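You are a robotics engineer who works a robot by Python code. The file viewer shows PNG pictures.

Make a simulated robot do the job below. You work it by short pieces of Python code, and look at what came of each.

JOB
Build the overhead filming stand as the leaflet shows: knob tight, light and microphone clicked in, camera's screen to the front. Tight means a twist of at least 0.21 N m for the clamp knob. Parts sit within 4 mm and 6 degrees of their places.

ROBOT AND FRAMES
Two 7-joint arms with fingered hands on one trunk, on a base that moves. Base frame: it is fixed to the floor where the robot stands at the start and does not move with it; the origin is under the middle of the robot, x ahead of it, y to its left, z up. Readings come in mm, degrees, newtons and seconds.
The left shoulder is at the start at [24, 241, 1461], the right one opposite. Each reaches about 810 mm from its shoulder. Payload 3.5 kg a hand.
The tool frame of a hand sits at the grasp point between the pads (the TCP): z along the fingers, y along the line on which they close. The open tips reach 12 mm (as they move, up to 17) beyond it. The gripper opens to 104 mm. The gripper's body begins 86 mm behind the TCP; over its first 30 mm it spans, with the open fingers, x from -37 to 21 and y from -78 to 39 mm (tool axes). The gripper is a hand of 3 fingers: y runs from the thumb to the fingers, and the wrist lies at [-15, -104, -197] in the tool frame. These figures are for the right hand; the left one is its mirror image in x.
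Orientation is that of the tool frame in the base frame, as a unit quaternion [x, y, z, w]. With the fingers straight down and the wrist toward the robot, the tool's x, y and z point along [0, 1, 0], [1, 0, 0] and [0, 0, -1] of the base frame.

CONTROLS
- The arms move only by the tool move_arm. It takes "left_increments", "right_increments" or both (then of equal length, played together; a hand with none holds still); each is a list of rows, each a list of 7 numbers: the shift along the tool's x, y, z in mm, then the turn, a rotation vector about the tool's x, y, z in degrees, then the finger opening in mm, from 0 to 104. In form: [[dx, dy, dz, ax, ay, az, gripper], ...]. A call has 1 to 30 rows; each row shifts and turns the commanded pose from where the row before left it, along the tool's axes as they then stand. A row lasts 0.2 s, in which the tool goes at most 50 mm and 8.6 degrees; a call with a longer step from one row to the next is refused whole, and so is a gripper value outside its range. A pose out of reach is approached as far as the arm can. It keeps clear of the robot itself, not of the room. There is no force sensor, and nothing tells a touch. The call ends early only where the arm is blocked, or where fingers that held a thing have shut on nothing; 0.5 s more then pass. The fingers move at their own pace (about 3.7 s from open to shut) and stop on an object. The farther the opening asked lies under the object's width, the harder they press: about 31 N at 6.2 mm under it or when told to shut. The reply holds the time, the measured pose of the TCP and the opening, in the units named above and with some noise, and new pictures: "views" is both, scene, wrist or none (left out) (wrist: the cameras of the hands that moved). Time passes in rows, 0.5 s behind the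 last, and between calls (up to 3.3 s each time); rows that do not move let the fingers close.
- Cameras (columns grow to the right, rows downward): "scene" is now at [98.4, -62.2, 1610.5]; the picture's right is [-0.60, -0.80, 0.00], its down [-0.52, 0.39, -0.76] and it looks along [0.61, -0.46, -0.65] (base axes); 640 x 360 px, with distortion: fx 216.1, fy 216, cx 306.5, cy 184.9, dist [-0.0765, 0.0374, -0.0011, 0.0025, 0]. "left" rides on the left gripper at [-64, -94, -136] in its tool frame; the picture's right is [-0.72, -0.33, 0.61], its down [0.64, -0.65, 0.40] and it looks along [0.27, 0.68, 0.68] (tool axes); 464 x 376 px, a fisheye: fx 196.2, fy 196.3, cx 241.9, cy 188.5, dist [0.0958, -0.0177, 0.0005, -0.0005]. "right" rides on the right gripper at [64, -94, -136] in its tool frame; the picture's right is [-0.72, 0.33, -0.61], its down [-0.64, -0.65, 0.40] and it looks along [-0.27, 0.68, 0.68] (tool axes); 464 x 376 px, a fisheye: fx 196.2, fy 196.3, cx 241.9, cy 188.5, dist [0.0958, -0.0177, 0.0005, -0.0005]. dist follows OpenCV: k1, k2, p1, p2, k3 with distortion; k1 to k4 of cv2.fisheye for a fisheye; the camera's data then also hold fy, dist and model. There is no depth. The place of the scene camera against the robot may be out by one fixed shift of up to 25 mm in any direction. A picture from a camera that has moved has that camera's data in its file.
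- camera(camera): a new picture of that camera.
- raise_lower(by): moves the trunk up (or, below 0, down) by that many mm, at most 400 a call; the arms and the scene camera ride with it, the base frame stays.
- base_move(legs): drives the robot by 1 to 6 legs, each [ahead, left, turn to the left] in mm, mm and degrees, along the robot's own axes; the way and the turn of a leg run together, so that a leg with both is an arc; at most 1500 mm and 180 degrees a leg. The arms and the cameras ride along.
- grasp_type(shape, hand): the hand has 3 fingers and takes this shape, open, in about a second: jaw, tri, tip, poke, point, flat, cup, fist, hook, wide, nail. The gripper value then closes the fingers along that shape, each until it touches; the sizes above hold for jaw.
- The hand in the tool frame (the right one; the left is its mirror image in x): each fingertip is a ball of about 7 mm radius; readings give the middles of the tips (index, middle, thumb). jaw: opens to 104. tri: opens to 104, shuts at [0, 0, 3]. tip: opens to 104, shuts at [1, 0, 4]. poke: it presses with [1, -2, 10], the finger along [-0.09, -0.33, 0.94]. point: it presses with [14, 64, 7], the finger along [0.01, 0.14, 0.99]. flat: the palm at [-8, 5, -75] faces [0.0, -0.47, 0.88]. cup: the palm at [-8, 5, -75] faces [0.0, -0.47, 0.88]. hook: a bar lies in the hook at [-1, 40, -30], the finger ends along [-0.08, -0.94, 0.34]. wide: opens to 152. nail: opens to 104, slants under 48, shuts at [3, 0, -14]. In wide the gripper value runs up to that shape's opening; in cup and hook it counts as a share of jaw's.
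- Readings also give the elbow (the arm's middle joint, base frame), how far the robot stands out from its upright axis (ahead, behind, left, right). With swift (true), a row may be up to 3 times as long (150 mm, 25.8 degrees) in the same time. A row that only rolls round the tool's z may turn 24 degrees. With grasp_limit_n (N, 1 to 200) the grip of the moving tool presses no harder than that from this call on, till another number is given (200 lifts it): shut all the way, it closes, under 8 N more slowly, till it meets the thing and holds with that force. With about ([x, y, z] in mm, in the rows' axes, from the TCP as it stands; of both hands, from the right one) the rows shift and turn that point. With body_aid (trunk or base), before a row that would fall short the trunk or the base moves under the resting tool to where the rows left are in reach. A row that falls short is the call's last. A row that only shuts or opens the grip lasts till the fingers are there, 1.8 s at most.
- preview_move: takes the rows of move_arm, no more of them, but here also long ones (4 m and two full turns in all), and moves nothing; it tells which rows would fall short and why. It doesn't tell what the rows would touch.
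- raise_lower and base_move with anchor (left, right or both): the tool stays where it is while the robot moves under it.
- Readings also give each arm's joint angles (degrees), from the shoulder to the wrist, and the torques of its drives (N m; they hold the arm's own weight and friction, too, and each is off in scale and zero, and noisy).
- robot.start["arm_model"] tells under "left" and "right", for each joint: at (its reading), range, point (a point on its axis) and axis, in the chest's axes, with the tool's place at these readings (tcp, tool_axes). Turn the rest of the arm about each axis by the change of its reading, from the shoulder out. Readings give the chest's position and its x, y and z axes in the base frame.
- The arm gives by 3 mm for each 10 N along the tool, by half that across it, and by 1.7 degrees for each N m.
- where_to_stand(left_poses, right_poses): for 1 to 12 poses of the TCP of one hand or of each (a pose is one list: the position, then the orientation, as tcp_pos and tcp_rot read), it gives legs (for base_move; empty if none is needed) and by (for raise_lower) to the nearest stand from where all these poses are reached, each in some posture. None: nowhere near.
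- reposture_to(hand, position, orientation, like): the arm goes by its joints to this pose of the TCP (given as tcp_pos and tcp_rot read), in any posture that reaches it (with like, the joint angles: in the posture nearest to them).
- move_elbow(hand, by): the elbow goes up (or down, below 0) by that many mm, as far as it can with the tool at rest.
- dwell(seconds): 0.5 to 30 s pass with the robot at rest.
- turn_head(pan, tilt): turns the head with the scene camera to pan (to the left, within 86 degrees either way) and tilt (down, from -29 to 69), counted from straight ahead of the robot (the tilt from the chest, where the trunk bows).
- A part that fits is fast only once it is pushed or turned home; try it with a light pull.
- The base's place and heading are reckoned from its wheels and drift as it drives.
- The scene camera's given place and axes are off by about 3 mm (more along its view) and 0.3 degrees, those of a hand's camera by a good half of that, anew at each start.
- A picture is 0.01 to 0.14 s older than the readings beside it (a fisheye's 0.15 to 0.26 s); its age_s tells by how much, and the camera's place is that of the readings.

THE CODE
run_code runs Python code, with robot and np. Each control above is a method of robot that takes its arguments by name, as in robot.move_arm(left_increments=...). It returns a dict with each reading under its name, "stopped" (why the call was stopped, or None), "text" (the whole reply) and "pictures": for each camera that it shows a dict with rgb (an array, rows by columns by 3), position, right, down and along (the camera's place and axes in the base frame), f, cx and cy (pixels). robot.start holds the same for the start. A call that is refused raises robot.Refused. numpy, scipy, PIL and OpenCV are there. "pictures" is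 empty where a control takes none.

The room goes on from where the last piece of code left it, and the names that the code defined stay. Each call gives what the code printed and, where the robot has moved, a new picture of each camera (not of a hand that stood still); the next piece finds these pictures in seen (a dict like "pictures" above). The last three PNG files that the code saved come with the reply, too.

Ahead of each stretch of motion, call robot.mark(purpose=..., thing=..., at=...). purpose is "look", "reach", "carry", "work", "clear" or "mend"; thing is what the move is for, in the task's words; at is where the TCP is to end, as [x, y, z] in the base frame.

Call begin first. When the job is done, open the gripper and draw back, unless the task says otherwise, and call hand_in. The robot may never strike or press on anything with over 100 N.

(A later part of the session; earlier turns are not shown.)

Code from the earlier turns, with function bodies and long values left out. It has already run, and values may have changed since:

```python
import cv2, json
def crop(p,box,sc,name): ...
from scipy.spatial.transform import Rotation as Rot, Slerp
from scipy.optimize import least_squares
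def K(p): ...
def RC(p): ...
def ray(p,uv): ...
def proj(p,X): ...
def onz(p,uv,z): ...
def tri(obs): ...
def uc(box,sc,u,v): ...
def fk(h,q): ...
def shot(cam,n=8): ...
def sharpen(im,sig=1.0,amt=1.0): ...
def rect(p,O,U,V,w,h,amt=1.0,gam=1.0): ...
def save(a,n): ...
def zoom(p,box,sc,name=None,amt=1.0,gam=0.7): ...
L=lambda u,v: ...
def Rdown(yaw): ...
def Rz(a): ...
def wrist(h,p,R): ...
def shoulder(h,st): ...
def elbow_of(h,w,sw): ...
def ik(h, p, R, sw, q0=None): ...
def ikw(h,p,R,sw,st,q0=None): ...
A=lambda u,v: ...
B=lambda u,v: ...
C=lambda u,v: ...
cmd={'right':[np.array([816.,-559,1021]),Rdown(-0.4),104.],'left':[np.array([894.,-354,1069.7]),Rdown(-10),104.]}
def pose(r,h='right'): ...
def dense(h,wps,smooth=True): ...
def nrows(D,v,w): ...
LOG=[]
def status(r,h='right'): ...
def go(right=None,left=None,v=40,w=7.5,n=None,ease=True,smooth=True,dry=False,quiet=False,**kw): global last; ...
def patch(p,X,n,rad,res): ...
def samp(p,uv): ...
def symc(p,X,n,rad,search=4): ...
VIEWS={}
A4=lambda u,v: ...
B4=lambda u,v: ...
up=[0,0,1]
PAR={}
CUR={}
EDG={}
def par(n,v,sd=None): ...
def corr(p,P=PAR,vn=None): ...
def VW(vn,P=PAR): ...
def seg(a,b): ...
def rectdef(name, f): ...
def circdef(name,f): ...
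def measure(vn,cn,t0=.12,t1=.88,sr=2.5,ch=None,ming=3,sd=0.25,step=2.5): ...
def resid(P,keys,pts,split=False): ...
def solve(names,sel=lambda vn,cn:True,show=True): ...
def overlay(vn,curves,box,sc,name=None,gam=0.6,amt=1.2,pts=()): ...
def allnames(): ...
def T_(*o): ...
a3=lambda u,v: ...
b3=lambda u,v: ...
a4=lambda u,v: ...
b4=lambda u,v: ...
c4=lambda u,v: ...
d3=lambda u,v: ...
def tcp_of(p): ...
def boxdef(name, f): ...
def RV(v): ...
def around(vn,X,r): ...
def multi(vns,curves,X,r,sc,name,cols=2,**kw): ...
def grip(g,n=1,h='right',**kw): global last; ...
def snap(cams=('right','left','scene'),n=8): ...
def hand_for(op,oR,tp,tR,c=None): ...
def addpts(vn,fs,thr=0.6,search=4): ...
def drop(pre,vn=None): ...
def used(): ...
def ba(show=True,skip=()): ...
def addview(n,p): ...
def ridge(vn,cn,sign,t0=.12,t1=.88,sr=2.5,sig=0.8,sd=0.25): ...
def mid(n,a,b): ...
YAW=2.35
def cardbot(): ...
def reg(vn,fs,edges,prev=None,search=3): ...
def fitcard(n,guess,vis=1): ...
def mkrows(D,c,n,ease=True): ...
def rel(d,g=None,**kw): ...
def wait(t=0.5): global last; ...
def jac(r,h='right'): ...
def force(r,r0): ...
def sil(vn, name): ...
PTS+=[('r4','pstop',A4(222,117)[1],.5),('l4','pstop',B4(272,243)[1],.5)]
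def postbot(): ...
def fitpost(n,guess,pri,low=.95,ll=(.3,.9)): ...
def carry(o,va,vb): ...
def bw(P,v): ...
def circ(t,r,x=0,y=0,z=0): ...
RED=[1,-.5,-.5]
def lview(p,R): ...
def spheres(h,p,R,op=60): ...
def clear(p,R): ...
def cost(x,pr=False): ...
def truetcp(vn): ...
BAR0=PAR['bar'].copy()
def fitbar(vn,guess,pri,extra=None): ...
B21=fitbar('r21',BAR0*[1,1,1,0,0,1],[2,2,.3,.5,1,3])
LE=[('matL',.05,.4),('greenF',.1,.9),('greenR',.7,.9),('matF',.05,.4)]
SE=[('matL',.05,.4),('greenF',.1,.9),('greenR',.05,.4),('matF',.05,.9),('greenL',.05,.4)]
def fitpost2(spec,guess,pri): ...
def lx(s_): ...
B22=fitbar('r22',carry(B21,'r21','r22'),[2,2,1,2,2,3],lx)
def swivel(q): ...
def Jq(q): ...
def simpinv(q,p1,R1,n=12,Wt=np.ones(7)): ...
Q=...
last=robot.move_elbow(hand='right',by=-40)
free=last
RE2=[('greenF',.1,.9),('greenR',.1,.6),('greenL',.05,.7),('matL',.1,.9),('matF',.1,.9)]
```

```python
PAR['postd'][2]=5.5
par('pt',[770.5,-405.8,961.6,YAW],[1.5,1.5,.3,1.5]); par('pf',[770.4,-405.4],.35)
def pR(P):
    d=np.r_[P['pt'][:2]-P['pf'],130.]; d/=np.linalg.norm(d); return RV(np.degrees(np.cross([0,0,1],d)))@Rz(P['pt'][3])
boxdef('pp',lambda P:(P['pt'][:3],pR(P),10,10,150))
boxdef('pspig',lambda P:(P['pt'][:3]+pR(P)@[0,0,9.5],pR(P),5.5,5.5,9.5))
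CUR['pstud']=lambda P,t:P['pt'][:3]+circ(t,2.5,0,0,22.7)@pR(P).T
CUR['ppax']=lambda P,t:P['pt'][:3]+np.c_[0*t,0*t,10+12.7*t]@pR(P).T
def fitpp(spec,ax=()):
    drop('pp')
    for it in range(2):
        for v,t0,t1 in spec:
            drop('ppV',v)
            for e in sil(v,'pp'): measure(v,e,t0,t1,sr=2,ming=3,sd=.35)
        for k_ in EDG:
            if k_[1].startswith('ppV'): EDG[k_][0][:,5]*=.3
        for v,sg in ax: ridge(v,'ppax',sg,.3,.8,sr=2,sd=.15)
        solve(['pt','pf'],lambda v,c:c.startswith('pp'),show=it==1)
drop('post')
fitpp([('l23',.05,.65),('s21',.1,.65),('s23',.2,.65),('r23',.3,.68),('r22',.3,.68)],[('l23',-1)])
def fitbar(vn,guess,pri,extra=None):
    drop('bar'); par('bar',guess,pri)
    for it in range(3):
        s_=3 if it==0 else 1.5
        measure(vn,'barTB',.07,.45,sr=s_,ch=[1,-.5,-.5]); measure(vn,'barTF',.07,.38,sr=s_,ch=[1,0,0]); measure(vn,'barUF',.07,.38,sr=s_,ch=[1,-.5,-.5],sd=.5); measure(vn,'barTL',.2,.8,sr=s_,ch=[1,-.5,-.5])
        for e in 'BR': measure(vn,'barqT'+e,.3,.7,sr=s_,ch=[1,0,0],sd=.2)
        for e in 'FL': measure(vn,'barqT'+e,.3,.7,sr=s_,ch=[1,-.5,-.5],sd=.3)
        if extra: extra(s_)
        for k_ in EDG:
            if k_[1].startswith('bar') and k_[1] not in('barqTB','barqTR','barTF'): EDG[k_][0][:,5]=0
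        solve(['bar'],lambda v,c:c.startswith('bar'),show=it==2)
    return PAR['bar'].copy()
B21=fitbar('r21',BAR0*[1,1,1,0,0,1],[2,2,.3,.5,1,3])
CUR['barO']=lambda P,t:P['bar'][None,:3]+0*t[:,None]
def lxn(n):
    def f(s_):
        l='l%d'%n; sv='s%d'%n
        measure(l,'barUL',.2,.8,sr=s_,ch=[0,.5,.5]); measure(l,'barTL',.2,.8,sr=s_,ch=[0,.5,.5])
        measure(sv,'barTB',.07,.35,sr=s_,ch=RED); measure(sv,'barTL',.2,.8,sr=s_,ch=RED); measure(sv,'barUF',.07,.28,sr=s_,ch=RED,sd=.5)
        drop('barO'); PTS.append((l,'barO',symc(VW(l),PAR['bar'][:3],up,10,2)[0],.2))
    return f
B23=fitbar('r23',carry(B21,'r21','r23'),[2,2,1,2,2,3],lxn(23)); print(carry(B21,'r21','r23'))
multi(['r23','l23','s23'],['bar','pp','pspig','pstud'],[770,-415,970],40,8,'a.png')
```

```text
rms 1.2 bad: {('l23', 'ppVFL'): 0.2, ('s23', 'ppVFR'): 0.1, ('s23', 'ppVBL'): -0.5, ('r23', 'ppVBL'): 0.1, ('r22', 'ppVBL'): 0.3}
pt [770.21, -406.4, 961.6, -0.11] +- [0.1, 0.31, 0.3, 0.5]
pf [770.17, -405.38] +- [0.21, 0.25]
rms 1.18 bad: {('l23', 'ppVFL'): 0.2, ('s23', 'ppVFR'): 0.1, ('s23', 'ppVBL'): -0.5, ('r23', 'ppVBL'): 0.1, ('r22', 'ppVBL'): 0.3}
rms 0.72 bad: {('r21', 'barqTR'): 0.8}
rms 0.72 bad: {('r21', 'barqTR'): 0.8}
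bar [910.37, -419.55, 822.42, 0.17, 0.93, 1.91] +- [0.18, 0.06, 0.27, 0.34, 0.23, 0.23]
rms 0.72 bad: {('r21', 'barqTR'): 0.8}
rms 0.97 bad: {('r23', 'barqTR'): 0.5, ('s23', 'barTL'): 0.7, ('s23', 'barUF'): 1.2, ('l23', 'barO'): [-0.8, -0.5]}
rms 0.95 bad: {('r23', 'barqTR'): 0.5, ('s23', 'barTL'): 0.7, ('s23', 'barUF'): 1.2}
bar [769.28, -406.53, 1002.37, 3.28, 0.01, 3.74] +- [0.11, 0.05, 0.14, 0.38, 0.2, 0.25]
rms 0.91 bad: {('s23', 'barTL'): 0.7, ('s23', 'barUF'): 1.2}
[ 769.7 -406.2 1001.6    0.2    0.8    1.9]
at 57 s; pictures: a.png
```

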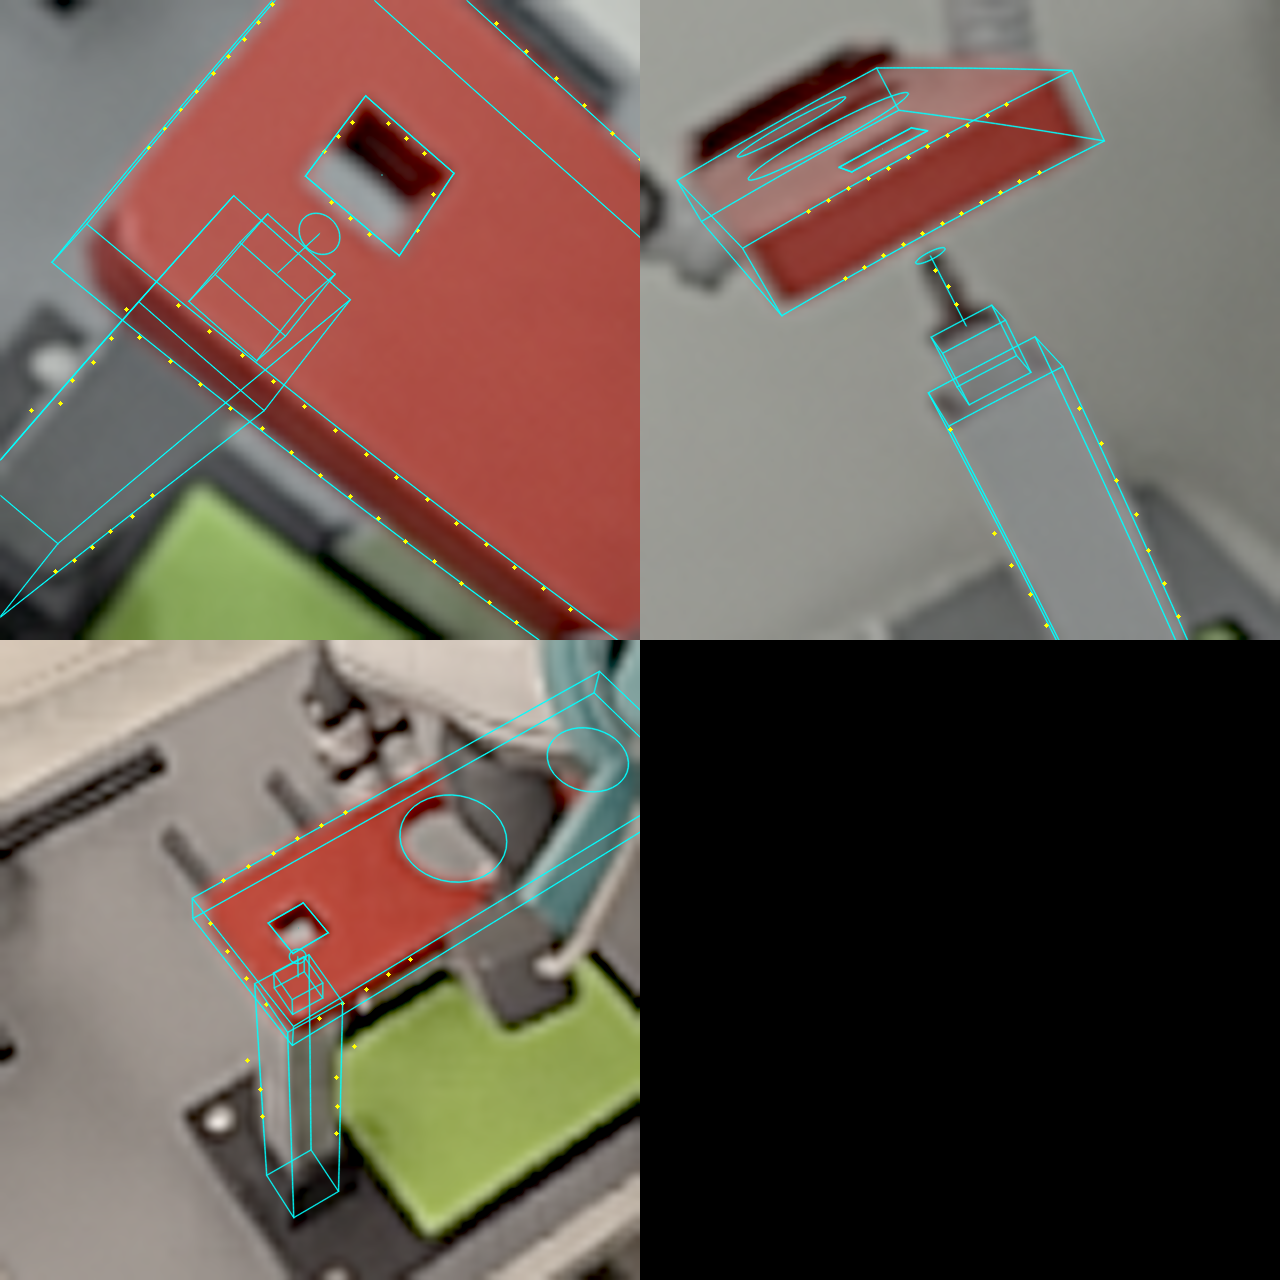

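```python
B23=np.array([769.2,-406.4,1002.5,0.6,0.8,2.3])
w=hand_for(B23[:3],RV(B23[3:]),[770.2,-406.2,983.5],Rz(2.1))
go(right=[(w[0]+[0,0,12],w[1],0),(*w,0)],v=6); wait(); force(last,free); snap()
reg('r24',['screwF','pink'],RE2); reg('l24',['screwB','screwF'],LE,'l23'); reg('s24',['screwB','screwF'],SE,'s23')
def lxn(n):
    def f(s_):
        l='l%d'%n; sv='s%d'%n
        measure(l,'barUL',.2,.8,sr=s_,ch=[0,.5,.5]); measure(l,'barTL',.2,.8,sr=s_,ch=[0,.5,.5])
        measure(sv,'barTB',.07,.35,sr=s_,ch=RED)
        drop('barO'); PTS.append((l,'barO1',symc(VW(l),CUR['barO1'](PAR,np.zeros(1))[0],up,20,4)[0],.15))
    return f
CUR['barO1']=lambda P,t:bw(P,[0,-P['bard'][4],0])+0*t[:,None]
B24=fitbar('r24',carry(B23,'r23','r24'),[2,2,1,.7,1,1],lxn(24)); print(carry(B23,'r23','r24'))
multi(['r24','l24','s24'],['barT','barq','barh','pstud','ppax'],[770,-410,975],26,12,'a.png')
```

```text
r t 58.6 stop None pos [ 772.9 -458.9  980.6] err [-1.2 -0.4 -0.5] rot err [0.12, -0.01, 0.0] open 40.7
   tips [[6.2, 28.2, 4.4], [-10.6, 28.0, 3.8], [0.8, -31.9, 3.1]] elbow [481.6, -639.7, 1049.1] q [13.7, 33.0, -31.2, 138.3, 15.5, -92.4, 34.7] tq [6.55, 2.48, 3.03, 3.18, -0.57, 0.55, 0.02] chest [459.0, -235.6, 1301.6]
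r t 59.1 stop None pos [ 773.  -459.   980.7] err [-1.1 -0.5 -0.4] rot err [0.12, -0.01, 0.0] open 40.7
   tips [[6.2, 28.2, 4.4], [-10.6, 28.0, 3.8], [0.8, -31.9, 3.1]] elbow [481.6, -639.7, 1049.1] q [13.8, 33.0, -31.2, 138.3, 15.5, -92.4, 34.7] tq [7.26, 2.3, 3.1, 3.42, -0.5, 0.51, 0.05] chest [459.0, -235.6, 1301.6]
   force on hand [ 1.1 -0.1 -0.5] torque [0.02, 0.15, 0.06]
view 24 tcp from camera [ 773.3 -458.4  982.1] minus cmd [-0.9  0.1  1. ] [-0.01, -0.09, 0.02]
r24 screwF [-0.7 -0.1] 0.18; r24 pink [-0.1 -0.3] 0.22; 
rms 0.36 bad: {}
v_r24 [0.3, -0.82, -0.84, 0.06, 0.01, 0.07] +- [0.55, 0.51, 0.32, 0.08, 0.1, 0.04]
rms 0.37 bad: {}
l24 screwB [-0.1  0.1] 0.15; l24 screwF [-0.1  0.1] 0.19; 
rms 0.4 bad: {}
v_l24 [1.59, 1.37, -0.35, -0.0, -0.09, 0.14] +- [0.66, 0.34, 0.72, 0.1, 0.11, 0.07]
rms 0.41 bad: {}
s24 screwB [-0.   0.2] 0.31; s24 screwF [-0.3  0.6] 0.56; 
rms 0.45 bad: {}
v_s24 [-0.26, 0.18, 0.45, 0.06, 0.01, -0.06] +- [0.97, 0.97, 0.88, 0.08, 0.09, 0.08]
rms 0.45 bad: {}
rms 0.87 bad: {('l24', 'barTL'): 0.0}
rms 0.79 bad: {}
bar [770.79, -406.62, 983.86, 0.77, -0.18, 1.35] +- [0.08, 0.05, 0.08, 0.16, 0.16, 0.15]
rms 0.79 bad: {}
[ 769.7 -406.9  984.1    0.1   -0.1    2.3]
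at 59 s; pictures: scene, right, a.png
```

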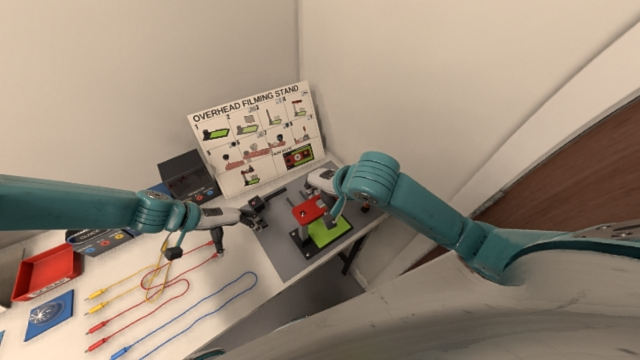

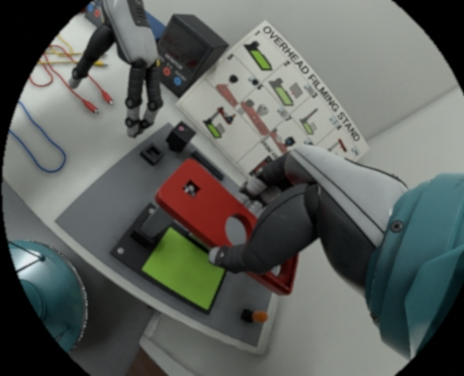

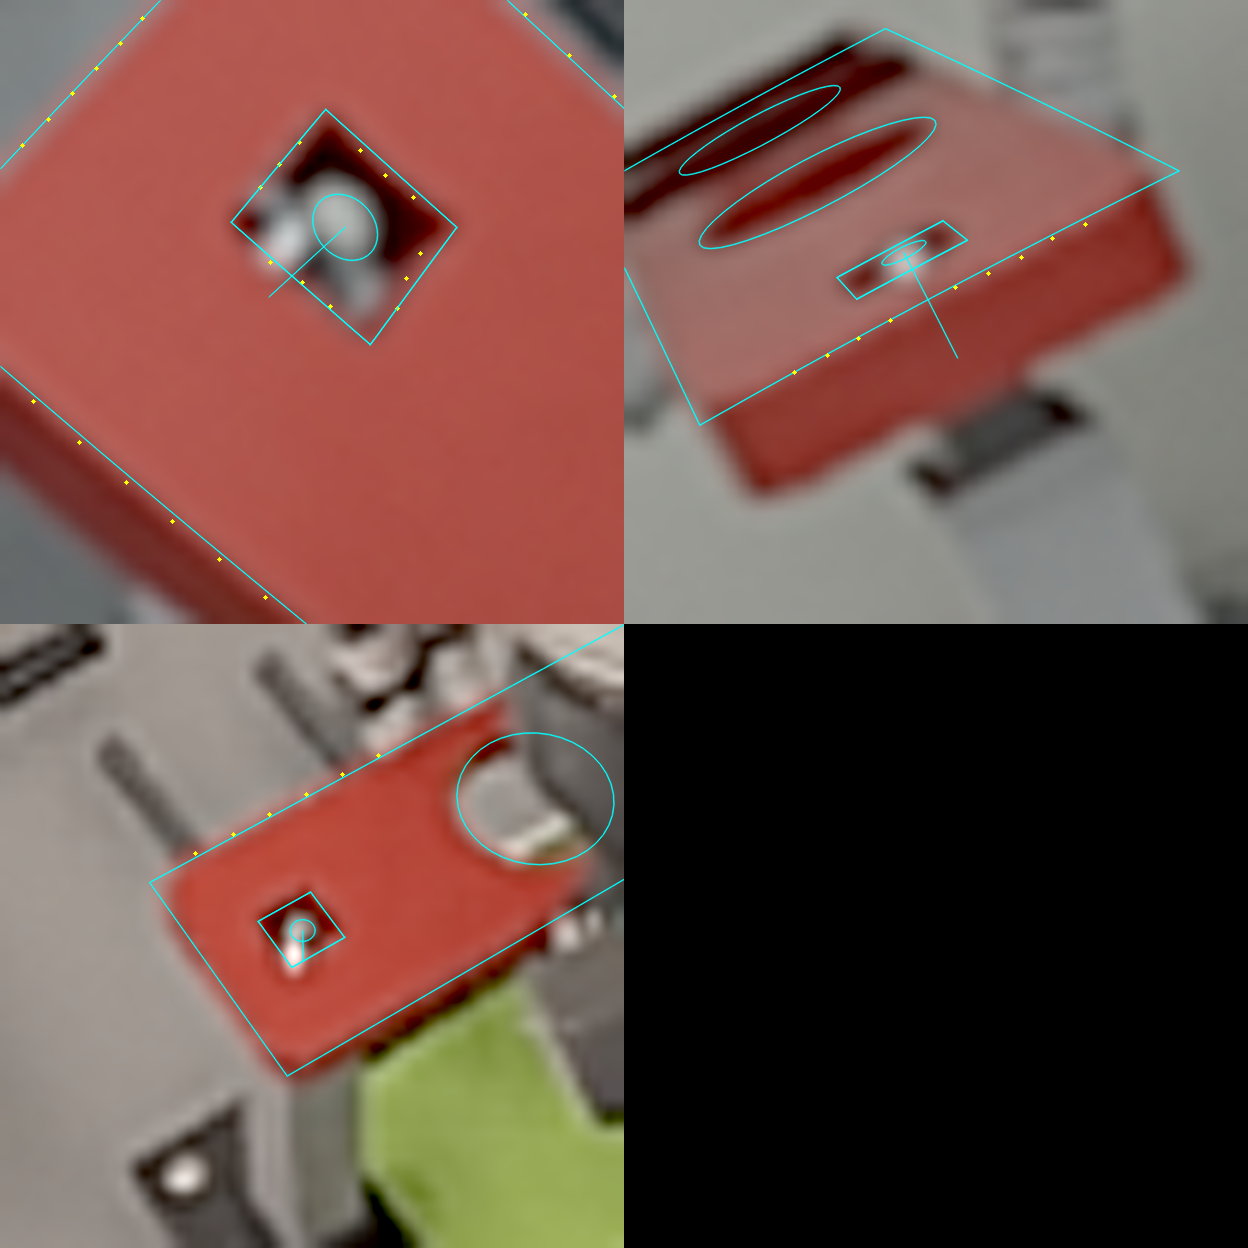

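```python
free=last
w=hand_for(B24[:3],RV([.5,-.1,1.6]),[770.3,-405.8,983],Rz(2.1))
go(right=[(*w,0),(w[0]+[0,0,-6],w[1],0)],v=2.2,ease=False); f=force(last,free)
if pose(last)[0][2]-cmd['right'][0][2]<1.8 and f[2]<4:
    rel([0,0,-5.5],v=2.2,ease=False); f=force(last,free)
wait(); force(last,free); snap()
reg('r25',['screwF','pink'],RE2); reg('l25',['screwB','screwF'],LE,'l24'); reg('s25',['screwB','screwF'],SE,'s24')
B25=fitbar('r25',carry(B24,'r24','r25'),[2,2,1,2,2,2],lxn(25)); print(carry(B24,'r24','r25'))
multi(['r25','l25'],['barT','barq','barh','pstud','ppax','ppT'],[770,-410,970],30,10,'a.png')
```

```text
r t 60.2 stop None pos [ 773.7 -457.3  975.7] err [-0.4  0.4  1. ] rot err [-0.03, -0.11, -0.01] open 40.5
   tips [[6.2, 28.2, 4.4], [-10.6, 28.0, 3.8], [0.3, -31.8, 2.7]] elbow [473.4, -637.7, 1046.3] q [13.3, 33.1, -32.2, 137.7, 14.3, -91.3, 34.3] tq [6.75, 2.37, 3.3, 3.31, -0.4, 0.54, 0.0] chest [459.0, -235.6, 1301.6]
   force on hand [-0.   0.7  0.4] torque [-0.16, 0.01, -0.15]
r t 61.0 stop None pos [ 772.8 -457.7  970.3] err [-1.3 -0.   1.1] rot err [-0.03, -0.11, -0.01] open 40.5
   tips [[6.2, 28.2, 4.4], [-10.6, 28.0, 3.8], [0.3, -31.8, 2.7]] elbow [475.9, -639.3, 1046.8] q [12.7, 33.2, -32.3, 137.0, 13.9, -90.2, 34.2] tq [6.48, 2.62, 3.08, 3.15, -0.51, 0.5, 0.03] chest [459.0, -235.6, 1301.6]
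   force on hand [0.2 0.6 1.4] torque [-0.11, 0.17, -0.06]
r t 61.5 stop None pos [ 772.8 -457.7  970.4] err [-1.3 -0.   1.2] rot err [-0.03, -0.11, -0.01] open 40.5
   tips [[6.2, 28.2, 4.4], [-10.6, 28.0, 3.8], [0.3, -31.8, 2.7]] elbow [475.9, -639.3, 1046.8] q [12.7, 33.2, -32.3, 137.0, 13.9, -90.2, 34.2] tq [6.74, 2.3, 2.99, 3.53, -0.54, 0.45, 0.01] chest [459.0, -235.6, 1301.6]
   force on hand [ 0.8 -0.   0.2] torque [0.07, 0.14, 0.02]
view 25 tcp from camera [ 773.5 -457.9  970.4] minus cmd [-0.5 -0.2  1.2] [-0.1, -0.25, 0.09]
r25 screwF [-0.9  0.3] 0.14; r25 pink [-0.4  0.2] 0.19; 
rms 0.36 bad: {}
v_r25 [0.83, -0.44, -0.21, 0.02, -0.02, 0.03] +- [0.52, 0.48, 0.31, 0.08, 0.1, 0.04]
rms 0.37 bad: {}
l25 screwB [-0.2 -0. ] 0.17; l25 screwF [ 0.1 -0.1] 0.2; 
rms 0.43 bad: {}
v_l25 [1.51, 1.34, -0.64, -0.01, -0.09, 0.16] +- [0.66, 0.35, 0.74, 0.1, 0.11, 0.07]
rms 0.44 bad: {}
s25 screwB [-0.   0.2] 0.32; s25 screwF [-0.3  0.7] 0.56; 
rms 0.46 bad: {}
v_s25 [-0.25, 0.17, 0.44, 0.06, 0.01, -0.05] +- [0.97, 0.97, 0.88, 0.08, 0.09, 0.08]
rms 0.46 bad: {}
rms 1.02 bad: {('r25', 'barqTB'): -0.8, ('r25', 'barqTR'): -0.7, ('l25', 'barO1'): [2.9, -0.0]}
rms 0.95 bad: {('r25', 'barqTB'): [-1.2, 1.1], ('r25', 'barqTR'): -0.7, ('l25', 'barO1'): [2.9, -0.0]}
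bar [770.58, -406.47, 973.05, 1.46, -0.19, 2.81] +- [0.08, 0.05, 0.08, 0.15, 0.16, 0.15]
rms 0.96 bad: {('r25', 'barqTB'): [-1.2, 1.1], ('r25', 'barqTR'): -0.7, ('l25', 'barO1'): [3.0, -0.0]}
[ 771.2 -405.9  972.4    0.1   -0.3    1.9]
at 62 s; pictures: scene, right, a.png
```

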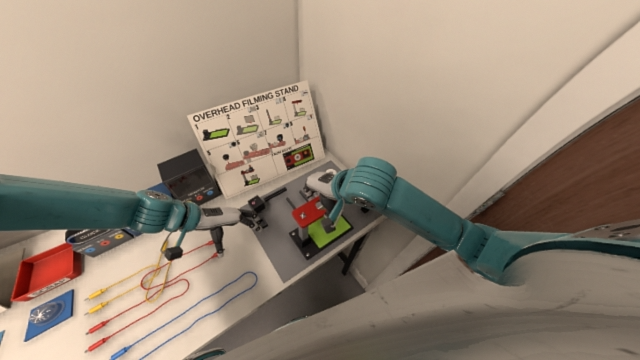

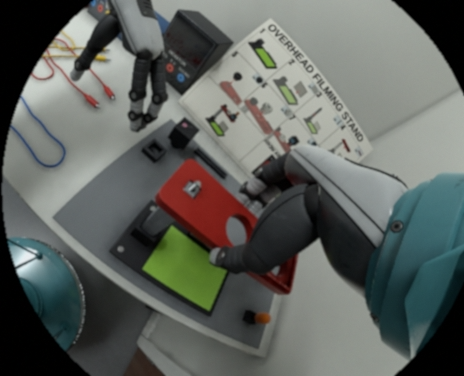

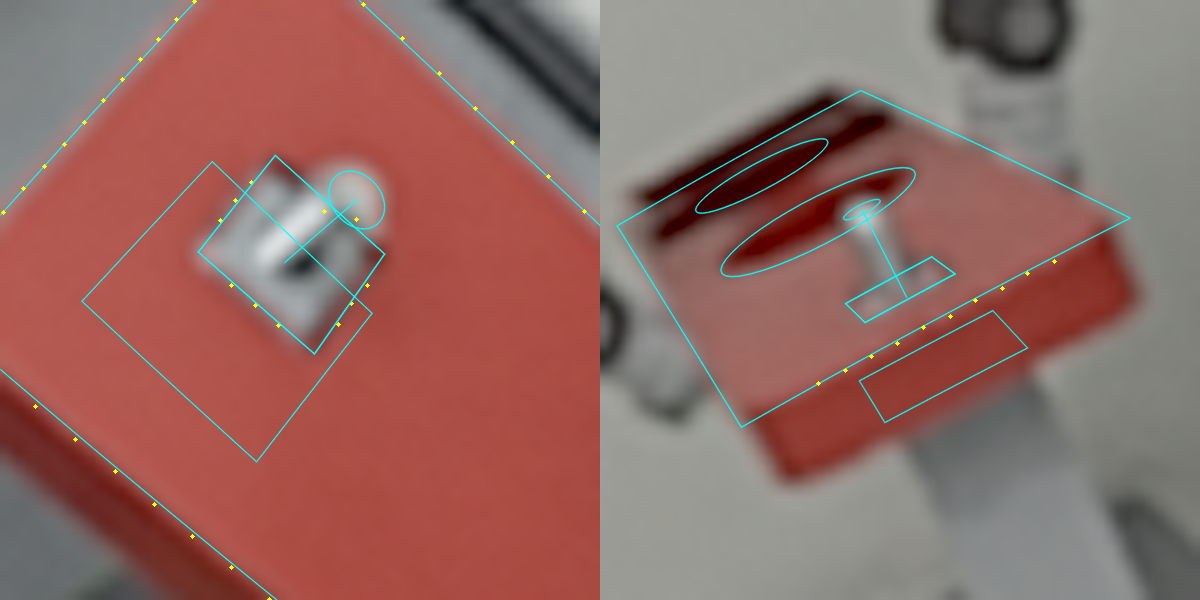

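```python
robot.mark(purpose="work",thing="red arm (press home)",at=(cmd['right'][0]+[0,0,-2.5]).tolist())
rel([0,0,-2.5],v=2.5); wait(); force(last,free)
ANG=np.linspace(0,2*np.pi,90,endpoint=False); NN=np.c_[np.cos(ANG),np.sin(ANG)]; TT=np.linspace(0,1,48,endpoint=False)
def sdist(p,o,R,cyls,x):
    out=[]
    for cy in cyls:
        pts=np.vstack([circ(TT,r,0,0,z) for r,z in cy]); h=(proj(p,o+pts@R.T)@NN.T).max(0); out.append((x@NN.T-h).max(-1))
    return np.min(out,0)
def outline(p,o,R,cyls,step=1.5):
    uv=proj(p,o+np.vstack([circ(TT,r,0,0,z) for cy in cyls for r,z in cy])@R.T); lo=uv.min(0)-2; hi=uv.max(0)+2
    gx,gy=np.meshgrid(np.arange(lo[0],hi[0],.25),np.arange(lo[1],hi[1],.25)); m=sdist(p,o,R,cyls,np.stack([gx,gy],-1))<0
    cs=cv2.findContours(m.astype(np.uint8),cv2.RETR_EXTERNAL,cv2.CHAIN_APPROX_NONE)[0]; x=lo+.25*max(cs,key=len)[::int(step*4),0]
    g=np.c_[sdist(p,o,R,cyls,x+[.5,0])-sdist(p,o,R,cyls,x-[.5,0]),sdist(p,o,R,cyls,x+[0,.5])-sdist(p,o,R,cyls,x-[0,.5])]
    return x,g/np.linalg.norm(g,axis=1)[:,None]
def fitrev(model,x0,sd,specs,its=3,name=None,r=25,sc=10,cols=3,gam=.5):
    # specs: (view, channel weights, sign of the outward step or 0, least step, keep(uv) or None)
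    x=np.array(x0,float); x0=x.copy(); sd=np.array(sd,float); PV={s_[0]:(samp(VIEWS[s_[0]],np.zeros((1,2))),VW(s_[0]))[1] for s_ in specs}
    for it in range(its):
        E=[]; sr=3 if it==0 else 1.8; oo=np.arange(-sr,sr+.01,.05)
        for vn,ch,sg,mg,keep in specs:
            p=PV[vn]; u,n=outline(p,*model(x,vn))
            if keep: m=keep(u); u,n=u[m],n[m]
            pr=samp(p,u[:,None]+oo[None,:,None]*n[:,None]); g=np.gradient(pr@np.array(ch),.05,axis=1); g=np.abs(g) if sg==0 else g*sg; j=g.argmax(1); ok=(j>0)&(j<len(oo)-1)&(g.max(1)>mg)
            lum=pr.mean(-1); con=(lum[:,-1]-lum[:,0])/(lum[:,-1]+lum[:,0])
            E.append((vn,(u+(oo[j]+np.clip(con*.6,-.35,.35))[:,None]*n)[ok]))
        def f(x):
            r_=np.concatenate([sdist(PV[vn],*model(x,vn),e) for vn,e in E if len(e)])/.35
            return np.r_[np.sign(r_)*np.sqrt(3*np.log1p(r_*r_/3)),(x-x0)/sd]
        res=least_squares(f,x,x_scale=sd,max_nfev=30); x=res.x
    print(np.round(x,2).tolist(),'+-',np.round(np.sqrt(np.diag(np.linalg.pinv(res.jac.T@res.jac))),2).tolist(),[(vn,len(e),round(float(np.sqrt(np.mean(sdist(PV[vn],*model(x,vn),e)**2))),2)) for vn,e in E if len(e)])
    if name:
        t=[]
        for vn in dict.fromkeys(v for v,_ in E):
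            o,R,cy=model(x,vn); zs=[z for c_ in cy for _,z in c_]; bx=around(vn,o+R@[0,0,(max(zs)+min(zs))/2],r); im=overlay(vn,[],bx,sc,gam=gam)
            for c_ in cy:
                for rr,z in c_: cv2.polylines(im,[np.round(((proj(PV[vn],o+circ(TT,rr,0,0,z)@R.T)-bx[:2]+.5)*sc-.5)*16).astype(np.int32)],True,(0,255,255),1,cv2.LINE_AA,4)
            for v,e in E:
                if v==vn:
                    for q in e: cv2.circle(im,tuple(np.round((q-bx[:2]+.5)*sc-.5).astype(int).tolist()),2,(255,255,0),-1)
            cv2.putText(im,vn,(3,15),0,.55,(255,0,255)); t.append(im)
        while len(t)%cols: t.append(t[0]*0)
        save(np.vstack([np.hstack(t[i:i+cols]) for i in range(0,len(t),cols)]),name)
    return x
LUM=[1/3]*3
kn=T_(('r8',(284,273)),('r21',(315,352)),('l16',(340.5,29))); print(kn)
multi(['r8','r13','r21','l16','l3','s4'],[],kn[0],18,11,'b.png',cols=3,gam=.4)
mk=lambda x,v:(np.r_[x[:2],800.3],np.eye(3),[[(x[2],x[3]),(x[2],x[4])],[(x[5],0),(x[5],x[3])]])
KN=fitrev(mk,[kn[0][0],kn[0][1],14,8,20,9],[3,3,2,3,3,2],[(v,LUM,1,4,None) for v in['r8','r13','r21','r20','l16','l3']],name='a.png',r=18,sc=11,gam=.4)
```

```text
r t 62.2 stop None pos [ 773.1 -457.7  968.3] err [-1.  -0.   1.6] rot err [0.13, -0.11, -0.01] open 40.5
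   tips [[6.2, 28.2, 4.4], [-10.6, 28.0, 3.8], [0.3, -31.8, 2.7]] elbow [470.9, -639.8, 1048.9] q [12.3, 33.4, -32.3, 136.9, 13.8, -89.6, 34.2] tq [5.96, 1.77, 2.54, 2.74, -0.56, 0.35, 0.0] chest [458.9, -235.6, 1301.6]
r t 62.7 stop None pos [ 773.3 -457.4  968. ] err [-0.8  0.3  1.3] rot err [0.13, -0.11, -0.01] open 40.5
   tips [[6.2, 28.2, 4.4], [-10.6, 28.0, 3.8], [0.3, -31.8, 2.7]] elbow [470.3, -638.5, 1046.7] q [12.4, 33.3, -32.3, 136.8, 13.8, -89.7, 34.2] tq [6.27, 1.81, 2.39, 2.92, -0.3, 0.3, -0.01] chest [458.9, -235.6, 1301.6]
   force on hand [ 0.2 -1.2  2.2] torque [0.18, -0.02, 0.04]
(array([ 849.4, -637.1,  814.1]), [[-0.1, 0.1], [-0.2, 0.1], [-0.2, -0.1]])
[849.11, -637.21, 15.15, 9.39, 21.46, 9.73] +- [0.07, 0.16, 0.06, 0.23, 0.15, 0.14] [('r8', 42, 0.22), ('r13', 43, 0.24), ('r21', 52, 0.45), ('r20', 47, 0.28), ('l16', 24, 0.22), ('l3', 32, 0.2)]
at 63 s; pictures: scene, b.png, a.png
```

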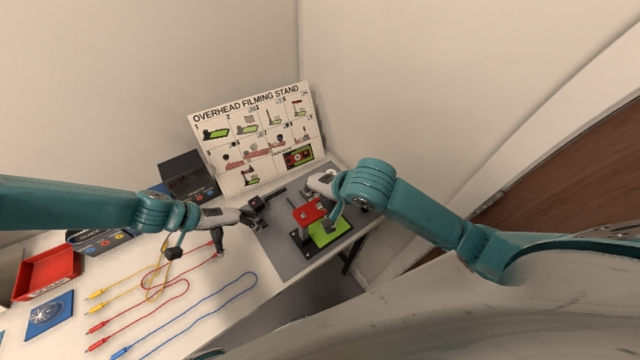

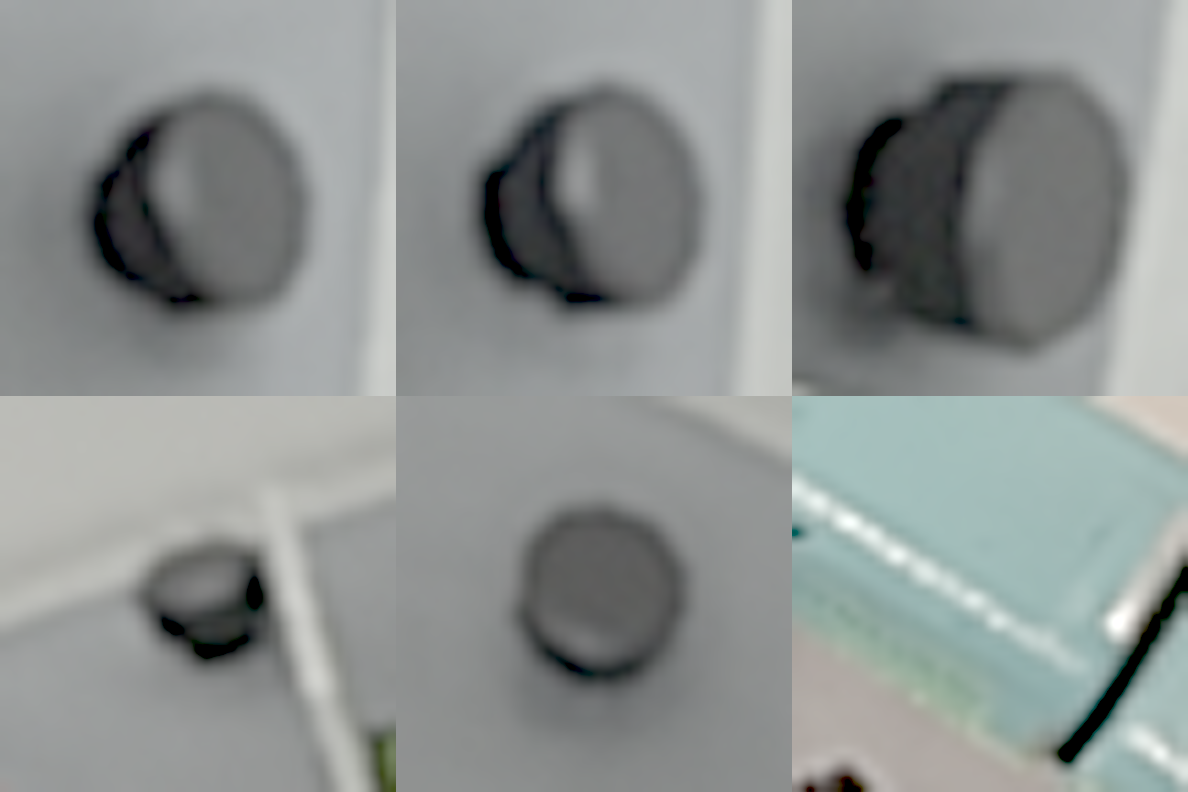

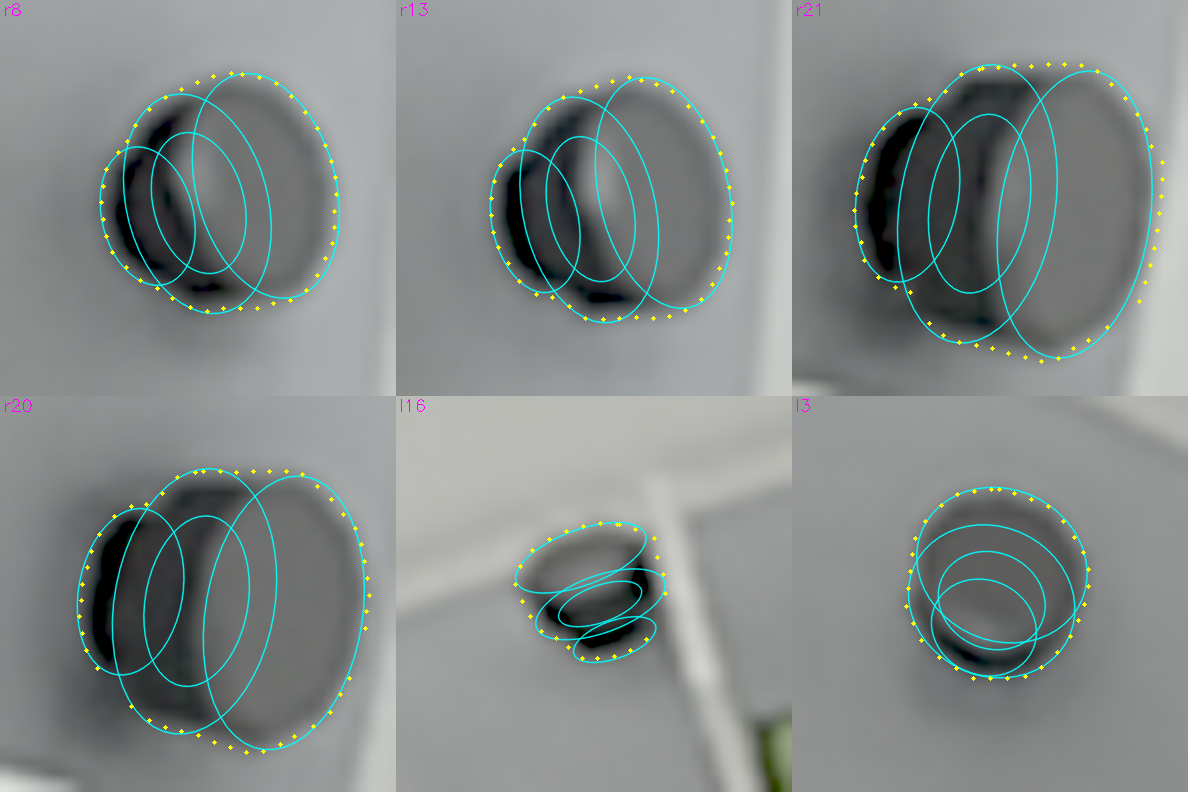

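```python
def simpath(wps,dch=[0,0,0],q=None,r=None,pr=True):
    r=r or last; Cp=np.array(r['chest position'])+dch; Rc=Rot.from_matrix(np.array(r['chest axes']).T).as_matrix(); q=np.array(r['right_joint angles'] if q is None else q)
    for nm,p,R in wps:
        q=simpinv(q,Rc.T@(np.array(p,float)-Cp),Rc.T@R); e=Cp+Rc@fk('right',q)[2][3]
        if pr: print('  ',nm,q,'elbow',e,'sw',swivel(q))
    return q
kp=[770,-406,992]
W_=[('knob',[849,-637,819],Rdown(-20)),('kp0',kp,Rdown(0))]+[('kp%d'%a,kp,Rdown(a)) for a in(45,90,120,90,45,0,-45,-90,-120,-60,0)]+[('light',[937,-628,828],Rdown(-20)),('lp',[773,-464,990],Rdown(0)),('cam',[955,-332,845],Rdown(0)),('cam90',[955,-332,845],Rdown(60)),('cp',[775,-520,1020],Rdown(0)),('mic',[770,-640,840],Rdown(-20)),('mp',[783,-520,1060],Rdown(0))]
for d in([0,0,0],[0,70,0]):
    print(d); simpath(W_,d)
```

```text
[0, 0, 0]
   knob [ 11.7  34.  -21.8  92.6  13.8 -56.3  36. ] elbow [ 469.5 -644.2 1050.6] sw 46.5
   kp0 [  17.7   22.3  -39.   138.4    6.3 -102.8   37.6] elbow [ 508.8 -587.9 1028.3] sw 30.5
   kp45 [ 23.7  35.9 -33.6 131.2  47.5 -82.2   0.7] elbow [ 515.5 -656.5 1070.3] sw 45.0
   kp90 [ 37.1  35.  -39.  113.3  79.1 -87.6 -45.6] elbow [ 566.7 -660.  1098.1] sw 49.5
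   kp120 [  46.2   29.   -45.4  100.9   88.4 -100.9  -71.5] elbow [ 610.7 -637.2 1112.3] sw 50.0
   kp90 [ 37.3  35.2 -39.2 113.3  79.2 -87.4 -45.6] elbow [ 566.9 -660.5 1098.6] sw 49.5
   kp45 [ 24.5  36.8 -34.6 131.2  47.8 -81.3   1.5] elbow [ 516.8 -660.5 1074. ] sw 46.5
   kp0 [  18.7   23.5  -40.2  138.4    7.1 -102.7   39.3] elbow [ 512.  -594.1 1031.8] sw 32.5
   kp-45 [  20.4    6.4  -46.9  128.7  -25.2 -126.6   63.9] elbow [ 538.4 -507.  1016.7] sw 20.0
   kp-90 [  23.5   -8.6  -40.5  110.1  -43.6 -142.1   87.1] elbow [ 566.8 -434.4 1030. ] sw 9.0
   kp-120 [  25.9  -18.   -28.7   98.2  -50.8 -147.6  105.3] elbow [ 583.2 -394.2 1048.2] sw -2.0
   kp-60 [  21.3    1.1  -46.2  122.9  -32.8 -132.6   71.2] elbow [ 548.1 -480.3 1018.7] sw 16.5
   kp0 [  18.6   23.3  -40.   138.4    7.  -102.7   39. ] elbow [ 511.4 -593.1 1031.2] sw 32.0
   light [ 29.1  25.4 -26.9  73.   14.4 -54.9  31.5] elbow [ 556.3 -616.6 1060.3] sw 39.5
   lp [ 15.6  33.7 -30.7 138.9  17.3 -95.2  37.4] elbow [ 485.9 -642.4 1052. ] sw 40.0
   cam [ 35.    0.9 -46.6  71.4   1.1 -62.8  37.8] elbow [ 610.4 -490.3 1052.7] sw 28.5
   cam90 [ 49.9   6.6 -54.5  52.1  65.5 -53.1 -45.5] elbow [ 660.8 -527.6 1103.5] sw 47.0
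   cp [ 23.3  53.5 -30.7 139.5  34.5 -86.   45.8] elbow [ 481.5 -721.4 1128.7] sw 60.0
   mic [  1.1  53.4 -28.4 110.7  13.5 -55.   56.1] elbow [ 411.7 -709.1 1108.4] sw 70.5
   mp [ 31.2  52.1 -29.  140.1  41.3 -92.8  45.7] elbow [ 507.4 -721.6 1137.9] sw 58.0
[0, 70, 0]
   knob [ 13.7  39.3 -18.8  84.1  24.5 -49.4  27.3] elbow [ 471.5 -599.  1069.5] sw 52.5
   kp0 [ 14.6  36.2 -28.6 139.6  19.6 -93.9  37.3] elbow [ 478.7 -583.  1058.1] sw 42.0
   kp45 [ 20.8  49.1 -26.9 128.5  60.1 -73.1  -6.7] elbow [ 482.  -637.1 1109.9] sw 56.0
   kp90 [ 36.   44.6 -34.9 109.9  87.4 -86.9 -55.4] elbow [ 540.  -627.5 1121.6] sw 55.5
   kp120 [  45.7   37.6  -42.3   98.6   92.9 -102.8  -80.3] elbow [ 587.6 -604.2 1128.2] sw 54.5
   kp90 [ 36.   44.7 -35.1 109.9  87.4 -86.8 -55.4] elbow [ 540.  -627.8 1122. ] sw 55.5
   kp45 [ 21.5  50.1 -28.1 128.5  60.3 -72.1  -6.1] elbow [ 482.7 -640.3 1114. ] sw 57.5
   kp0 [ 15.8  37.8 -30.1 139.6  20.2 -93.3  39.2] elbow [ 481.  -589.9 1063.8] sw 44.5
   kp-45 [  20.    19.   -38.9  134.1  -12.5 -123.2   65.4] elbow [ 523.7 -503.9 1027.2] sw 29.0
   kp-90 [  25.1    3.5  -36.2  116.9  -32.2 -142.7   87.1] elbow [ 566.3 -430.7 1027.7] sw 18.0
   kp-120 [  28.    -5.5  -26.7  104.5  -40.6 -149.8  103.2] elbow [ 588.1 -390.3 1038.5] sw 8.0
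   kp-60 [  21.8   13.4  -39.6  129.   -20.5 -130.9   72.5] elbow [ 539.1 -477.1 1024.3] sw 25.0
   kp0 [ 15.8  37.7 -30.1 139.6  20.2 -93.3  39.2] elbow [ 481.  -589.8 1063.7] sw 44.0
   light [ 32.7  30.3 -25.9  63.6  24.6 -48.3  22.1] elbow [ 561.4 -571.9 1079.8] sw 44.5
   lp [ 11.2  48.3 -21.1 136.6  30.1 -82.9  36.6] elbow [ 451.  -630.3 1097.3] sw 54.0
   cam [ 34.    9.9 -43.5  76.4   8.2 -61.1  32.6] elbow [ 598.1 -467.4 1051.6] sw 33.5
   cam90 [ 49.8  13.9 -52.   52.9  72.  -55.5 -53.3] elbow [ 651.4 -495.3 1106.5] sw 50.0
   cp [ 18.   70.6 -25.3 134.1  45.1 -67.7  43.2] elbow [ 439.1 -691.2 1198.4] sw 76.0
   mic [  1.9  61.2 -27.6 102.2  23.6 -43.7  52. ] elbow [ 411.5 -663.5 1142.7] sw 82.0
   mp [ 25.5  69.8 -23.7 134.5  51.9 -74.3  41.5] elbow [ 453.5 -692.4 1203.3] sw 72.5
at 63 s; pictures: none, as the robot has not moved
```

```python
robot.mark(purpose="clear",thing="red arm",at=[778,-462,1005])
rel([0,0,2],g=66,n=1,quiet=True); grip(66)
robot.mark(purpose="reach",thing="clamp knob",at=[849,-636,819])
c=cmd['right']
wp=[(c[0]+[0,0,28],c[1],66),([815,-475,1008],Rdown(-5),62),([865,-560,985],Rdown(-15),56),([852,-630,900],Rdown(-20),52),([850,-635,860],Rdown(-20),52)]
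simpath([('w',a,b) for a,b,_ in wp])
go(right=wp,v=32)
```

```text
r t 64.0 stop None pos [ 774.  -458.   969.9] err [-0.1 -0.3  1.2] rot err [-0.03, -0.11, -0.01] open 67.7
   tips [[6.6, 39.9, 4.5], [-11.3, 40.1, 4.5], [-0.2, -42.8, 2.5]] elbow [473.5, -639.6, 1043.5] q [12.6, 33.2, -32.2, 137.0, 13.9, -90.1, 34.2] tq [6.38, 2.3, 2.92, 3.34, -0.42, 0.42, 0.04] chest [459.0, -235.6, 1301.6]
   w [ 16.4  32.3 -30.8 139.6  17.2 -96.2  34.2] elbow [ 491.  -636.8 1049.4] sw 39.0
   w [ 22.9  28.4 -28.8 132.   17.2 -99.6  36.6] elbow [ 525.1 -624.9 1051.8] sw 36.5
   w [ 24.1  31.5 -21.7 117.1  18.7 -90.   35.2] elbow [ 525.4 -642.8 1063.6] sw 38.0
   w [ 13.5  35.7 -16.9 106.   17.6 -71.4  34.4] elbow [ 475.4 -654.9 1059. ] sw 43.5
   w [ 11.6  34.4 -17.9  99.9  15.5 -64.1  33.9] elbow [ 469.  -647.2 1052.5] sw 44.0
r t 66.9 stop None pos [ 849.4 -634.2  860.7] err [-0.6  0.8  0.7] rot err [0.0, 0.0, 0.21] open 52.4
   tips [[6.4, 33.0, 4.0], [-11.5, 33.3, 3.9], [0.2, -33.4, 2.4]] elbow [467.6, -645.7, 1049.7] q [11.2, 33.5, -17.0, 100.2, 15.1, -64.5, 32.9] tq [8.29, 4.03, 3.47, 3.5, -0.43, 0.49, 0.04] chest [458.9, -235.6, 1301.6]
at 67 s; pictures: scene, right
```

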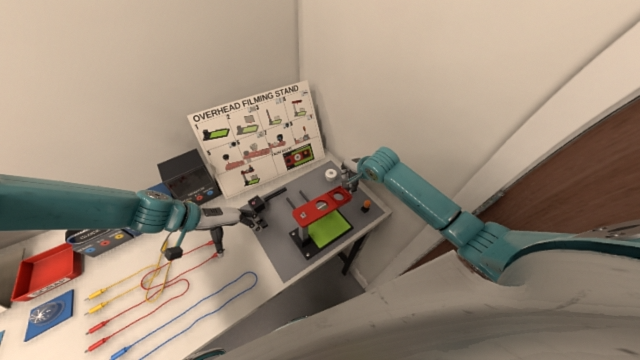

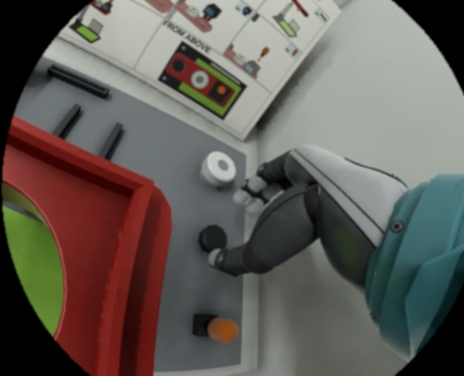

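```python
wait(); snap()
reg('l26',['screwB','screwF'],LE,'l25'); reg('s26',['screwB','screwF'],SE,'s25')
reg('r26',['lring','lor'],[('matB',.55,.97),('matR',.05,.3),('matR',.62,.72)])
print(VW('r26')['position'])
drop('bar'); PAR['bar']=np.array([770.4,-406.3,972.5,1,0,2.3])
multi(['l26','s26'],['barT','barU','barq','barh','pstud'],[773,-465,970],45,7,'a.png')
overlay('r26',['barT','barh'],(0,0,464,376),3,'b.png')
```

```text
r t 67.4 stop None pos [ 849.6 -634.2  860.9] err [-0.4  0.8  0.9] rot err [-0.09, -0.07, 0.21] open 52.4
   tips [[6.4, 33.0, 4.0], [-11.5, 33.3, 3.9], [0.2, -33.4, 2.4]] elbow [469.3, -645.0, 1048.6] q [11.2, 33.5, -17.0, 100.2, 15.1, -64.5, 33.0] tq [8.16, 4.4, 3.67, 3.84, -0.33, 0.42, 0.04] chest [459.0, -235.6, 1301.6]
view 26 tcp from camera [ 851.4 -633.8  861.2] minus cmd [1.4 1.2 1.2] [-0.14, -0.04, 0.17]
l26 screwB [0.3 0.2] 0.34; l26 screwF [0.1 0. ] 0.16; 
rms 0.43 bad: {}
v_l26 [1.75, 1.47, 0.17, 0.04, -0.1, 0.14] +- [0.66, 0.34, 0.73, 0.1, 0.11, 0.07]
rms 0.43 bad: {}
s26 screwB [-0.1  0.2] 0.32; s26 screwF [-0.2  0.7] 0.55; 
rms 0.45 bad: {}
v_s26 [-0.28, 0.16, 0.44, 0.06, 0.01, -0.04] +- [0.97, 0.97, 0.88, 0.08, 0.09, 0.08]
rms 0.46 bad: {}
r26 lring [ 0.2 -0. ] 0.1; r26 lor [0.3 0. ] 0.2; 
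rms 0.65 bad: {}
v_r26 [-1.78, 0.51, 0.03, 0.03, -0.03, -0.02] +- [0.72, 0.7, 0.63, 0.1, 0.11, 0.1]
rms 0.63 bad: {}
[ 780.3 -538.5  999.7]
at 67 s; pictures: scene, a.png, b.png
```

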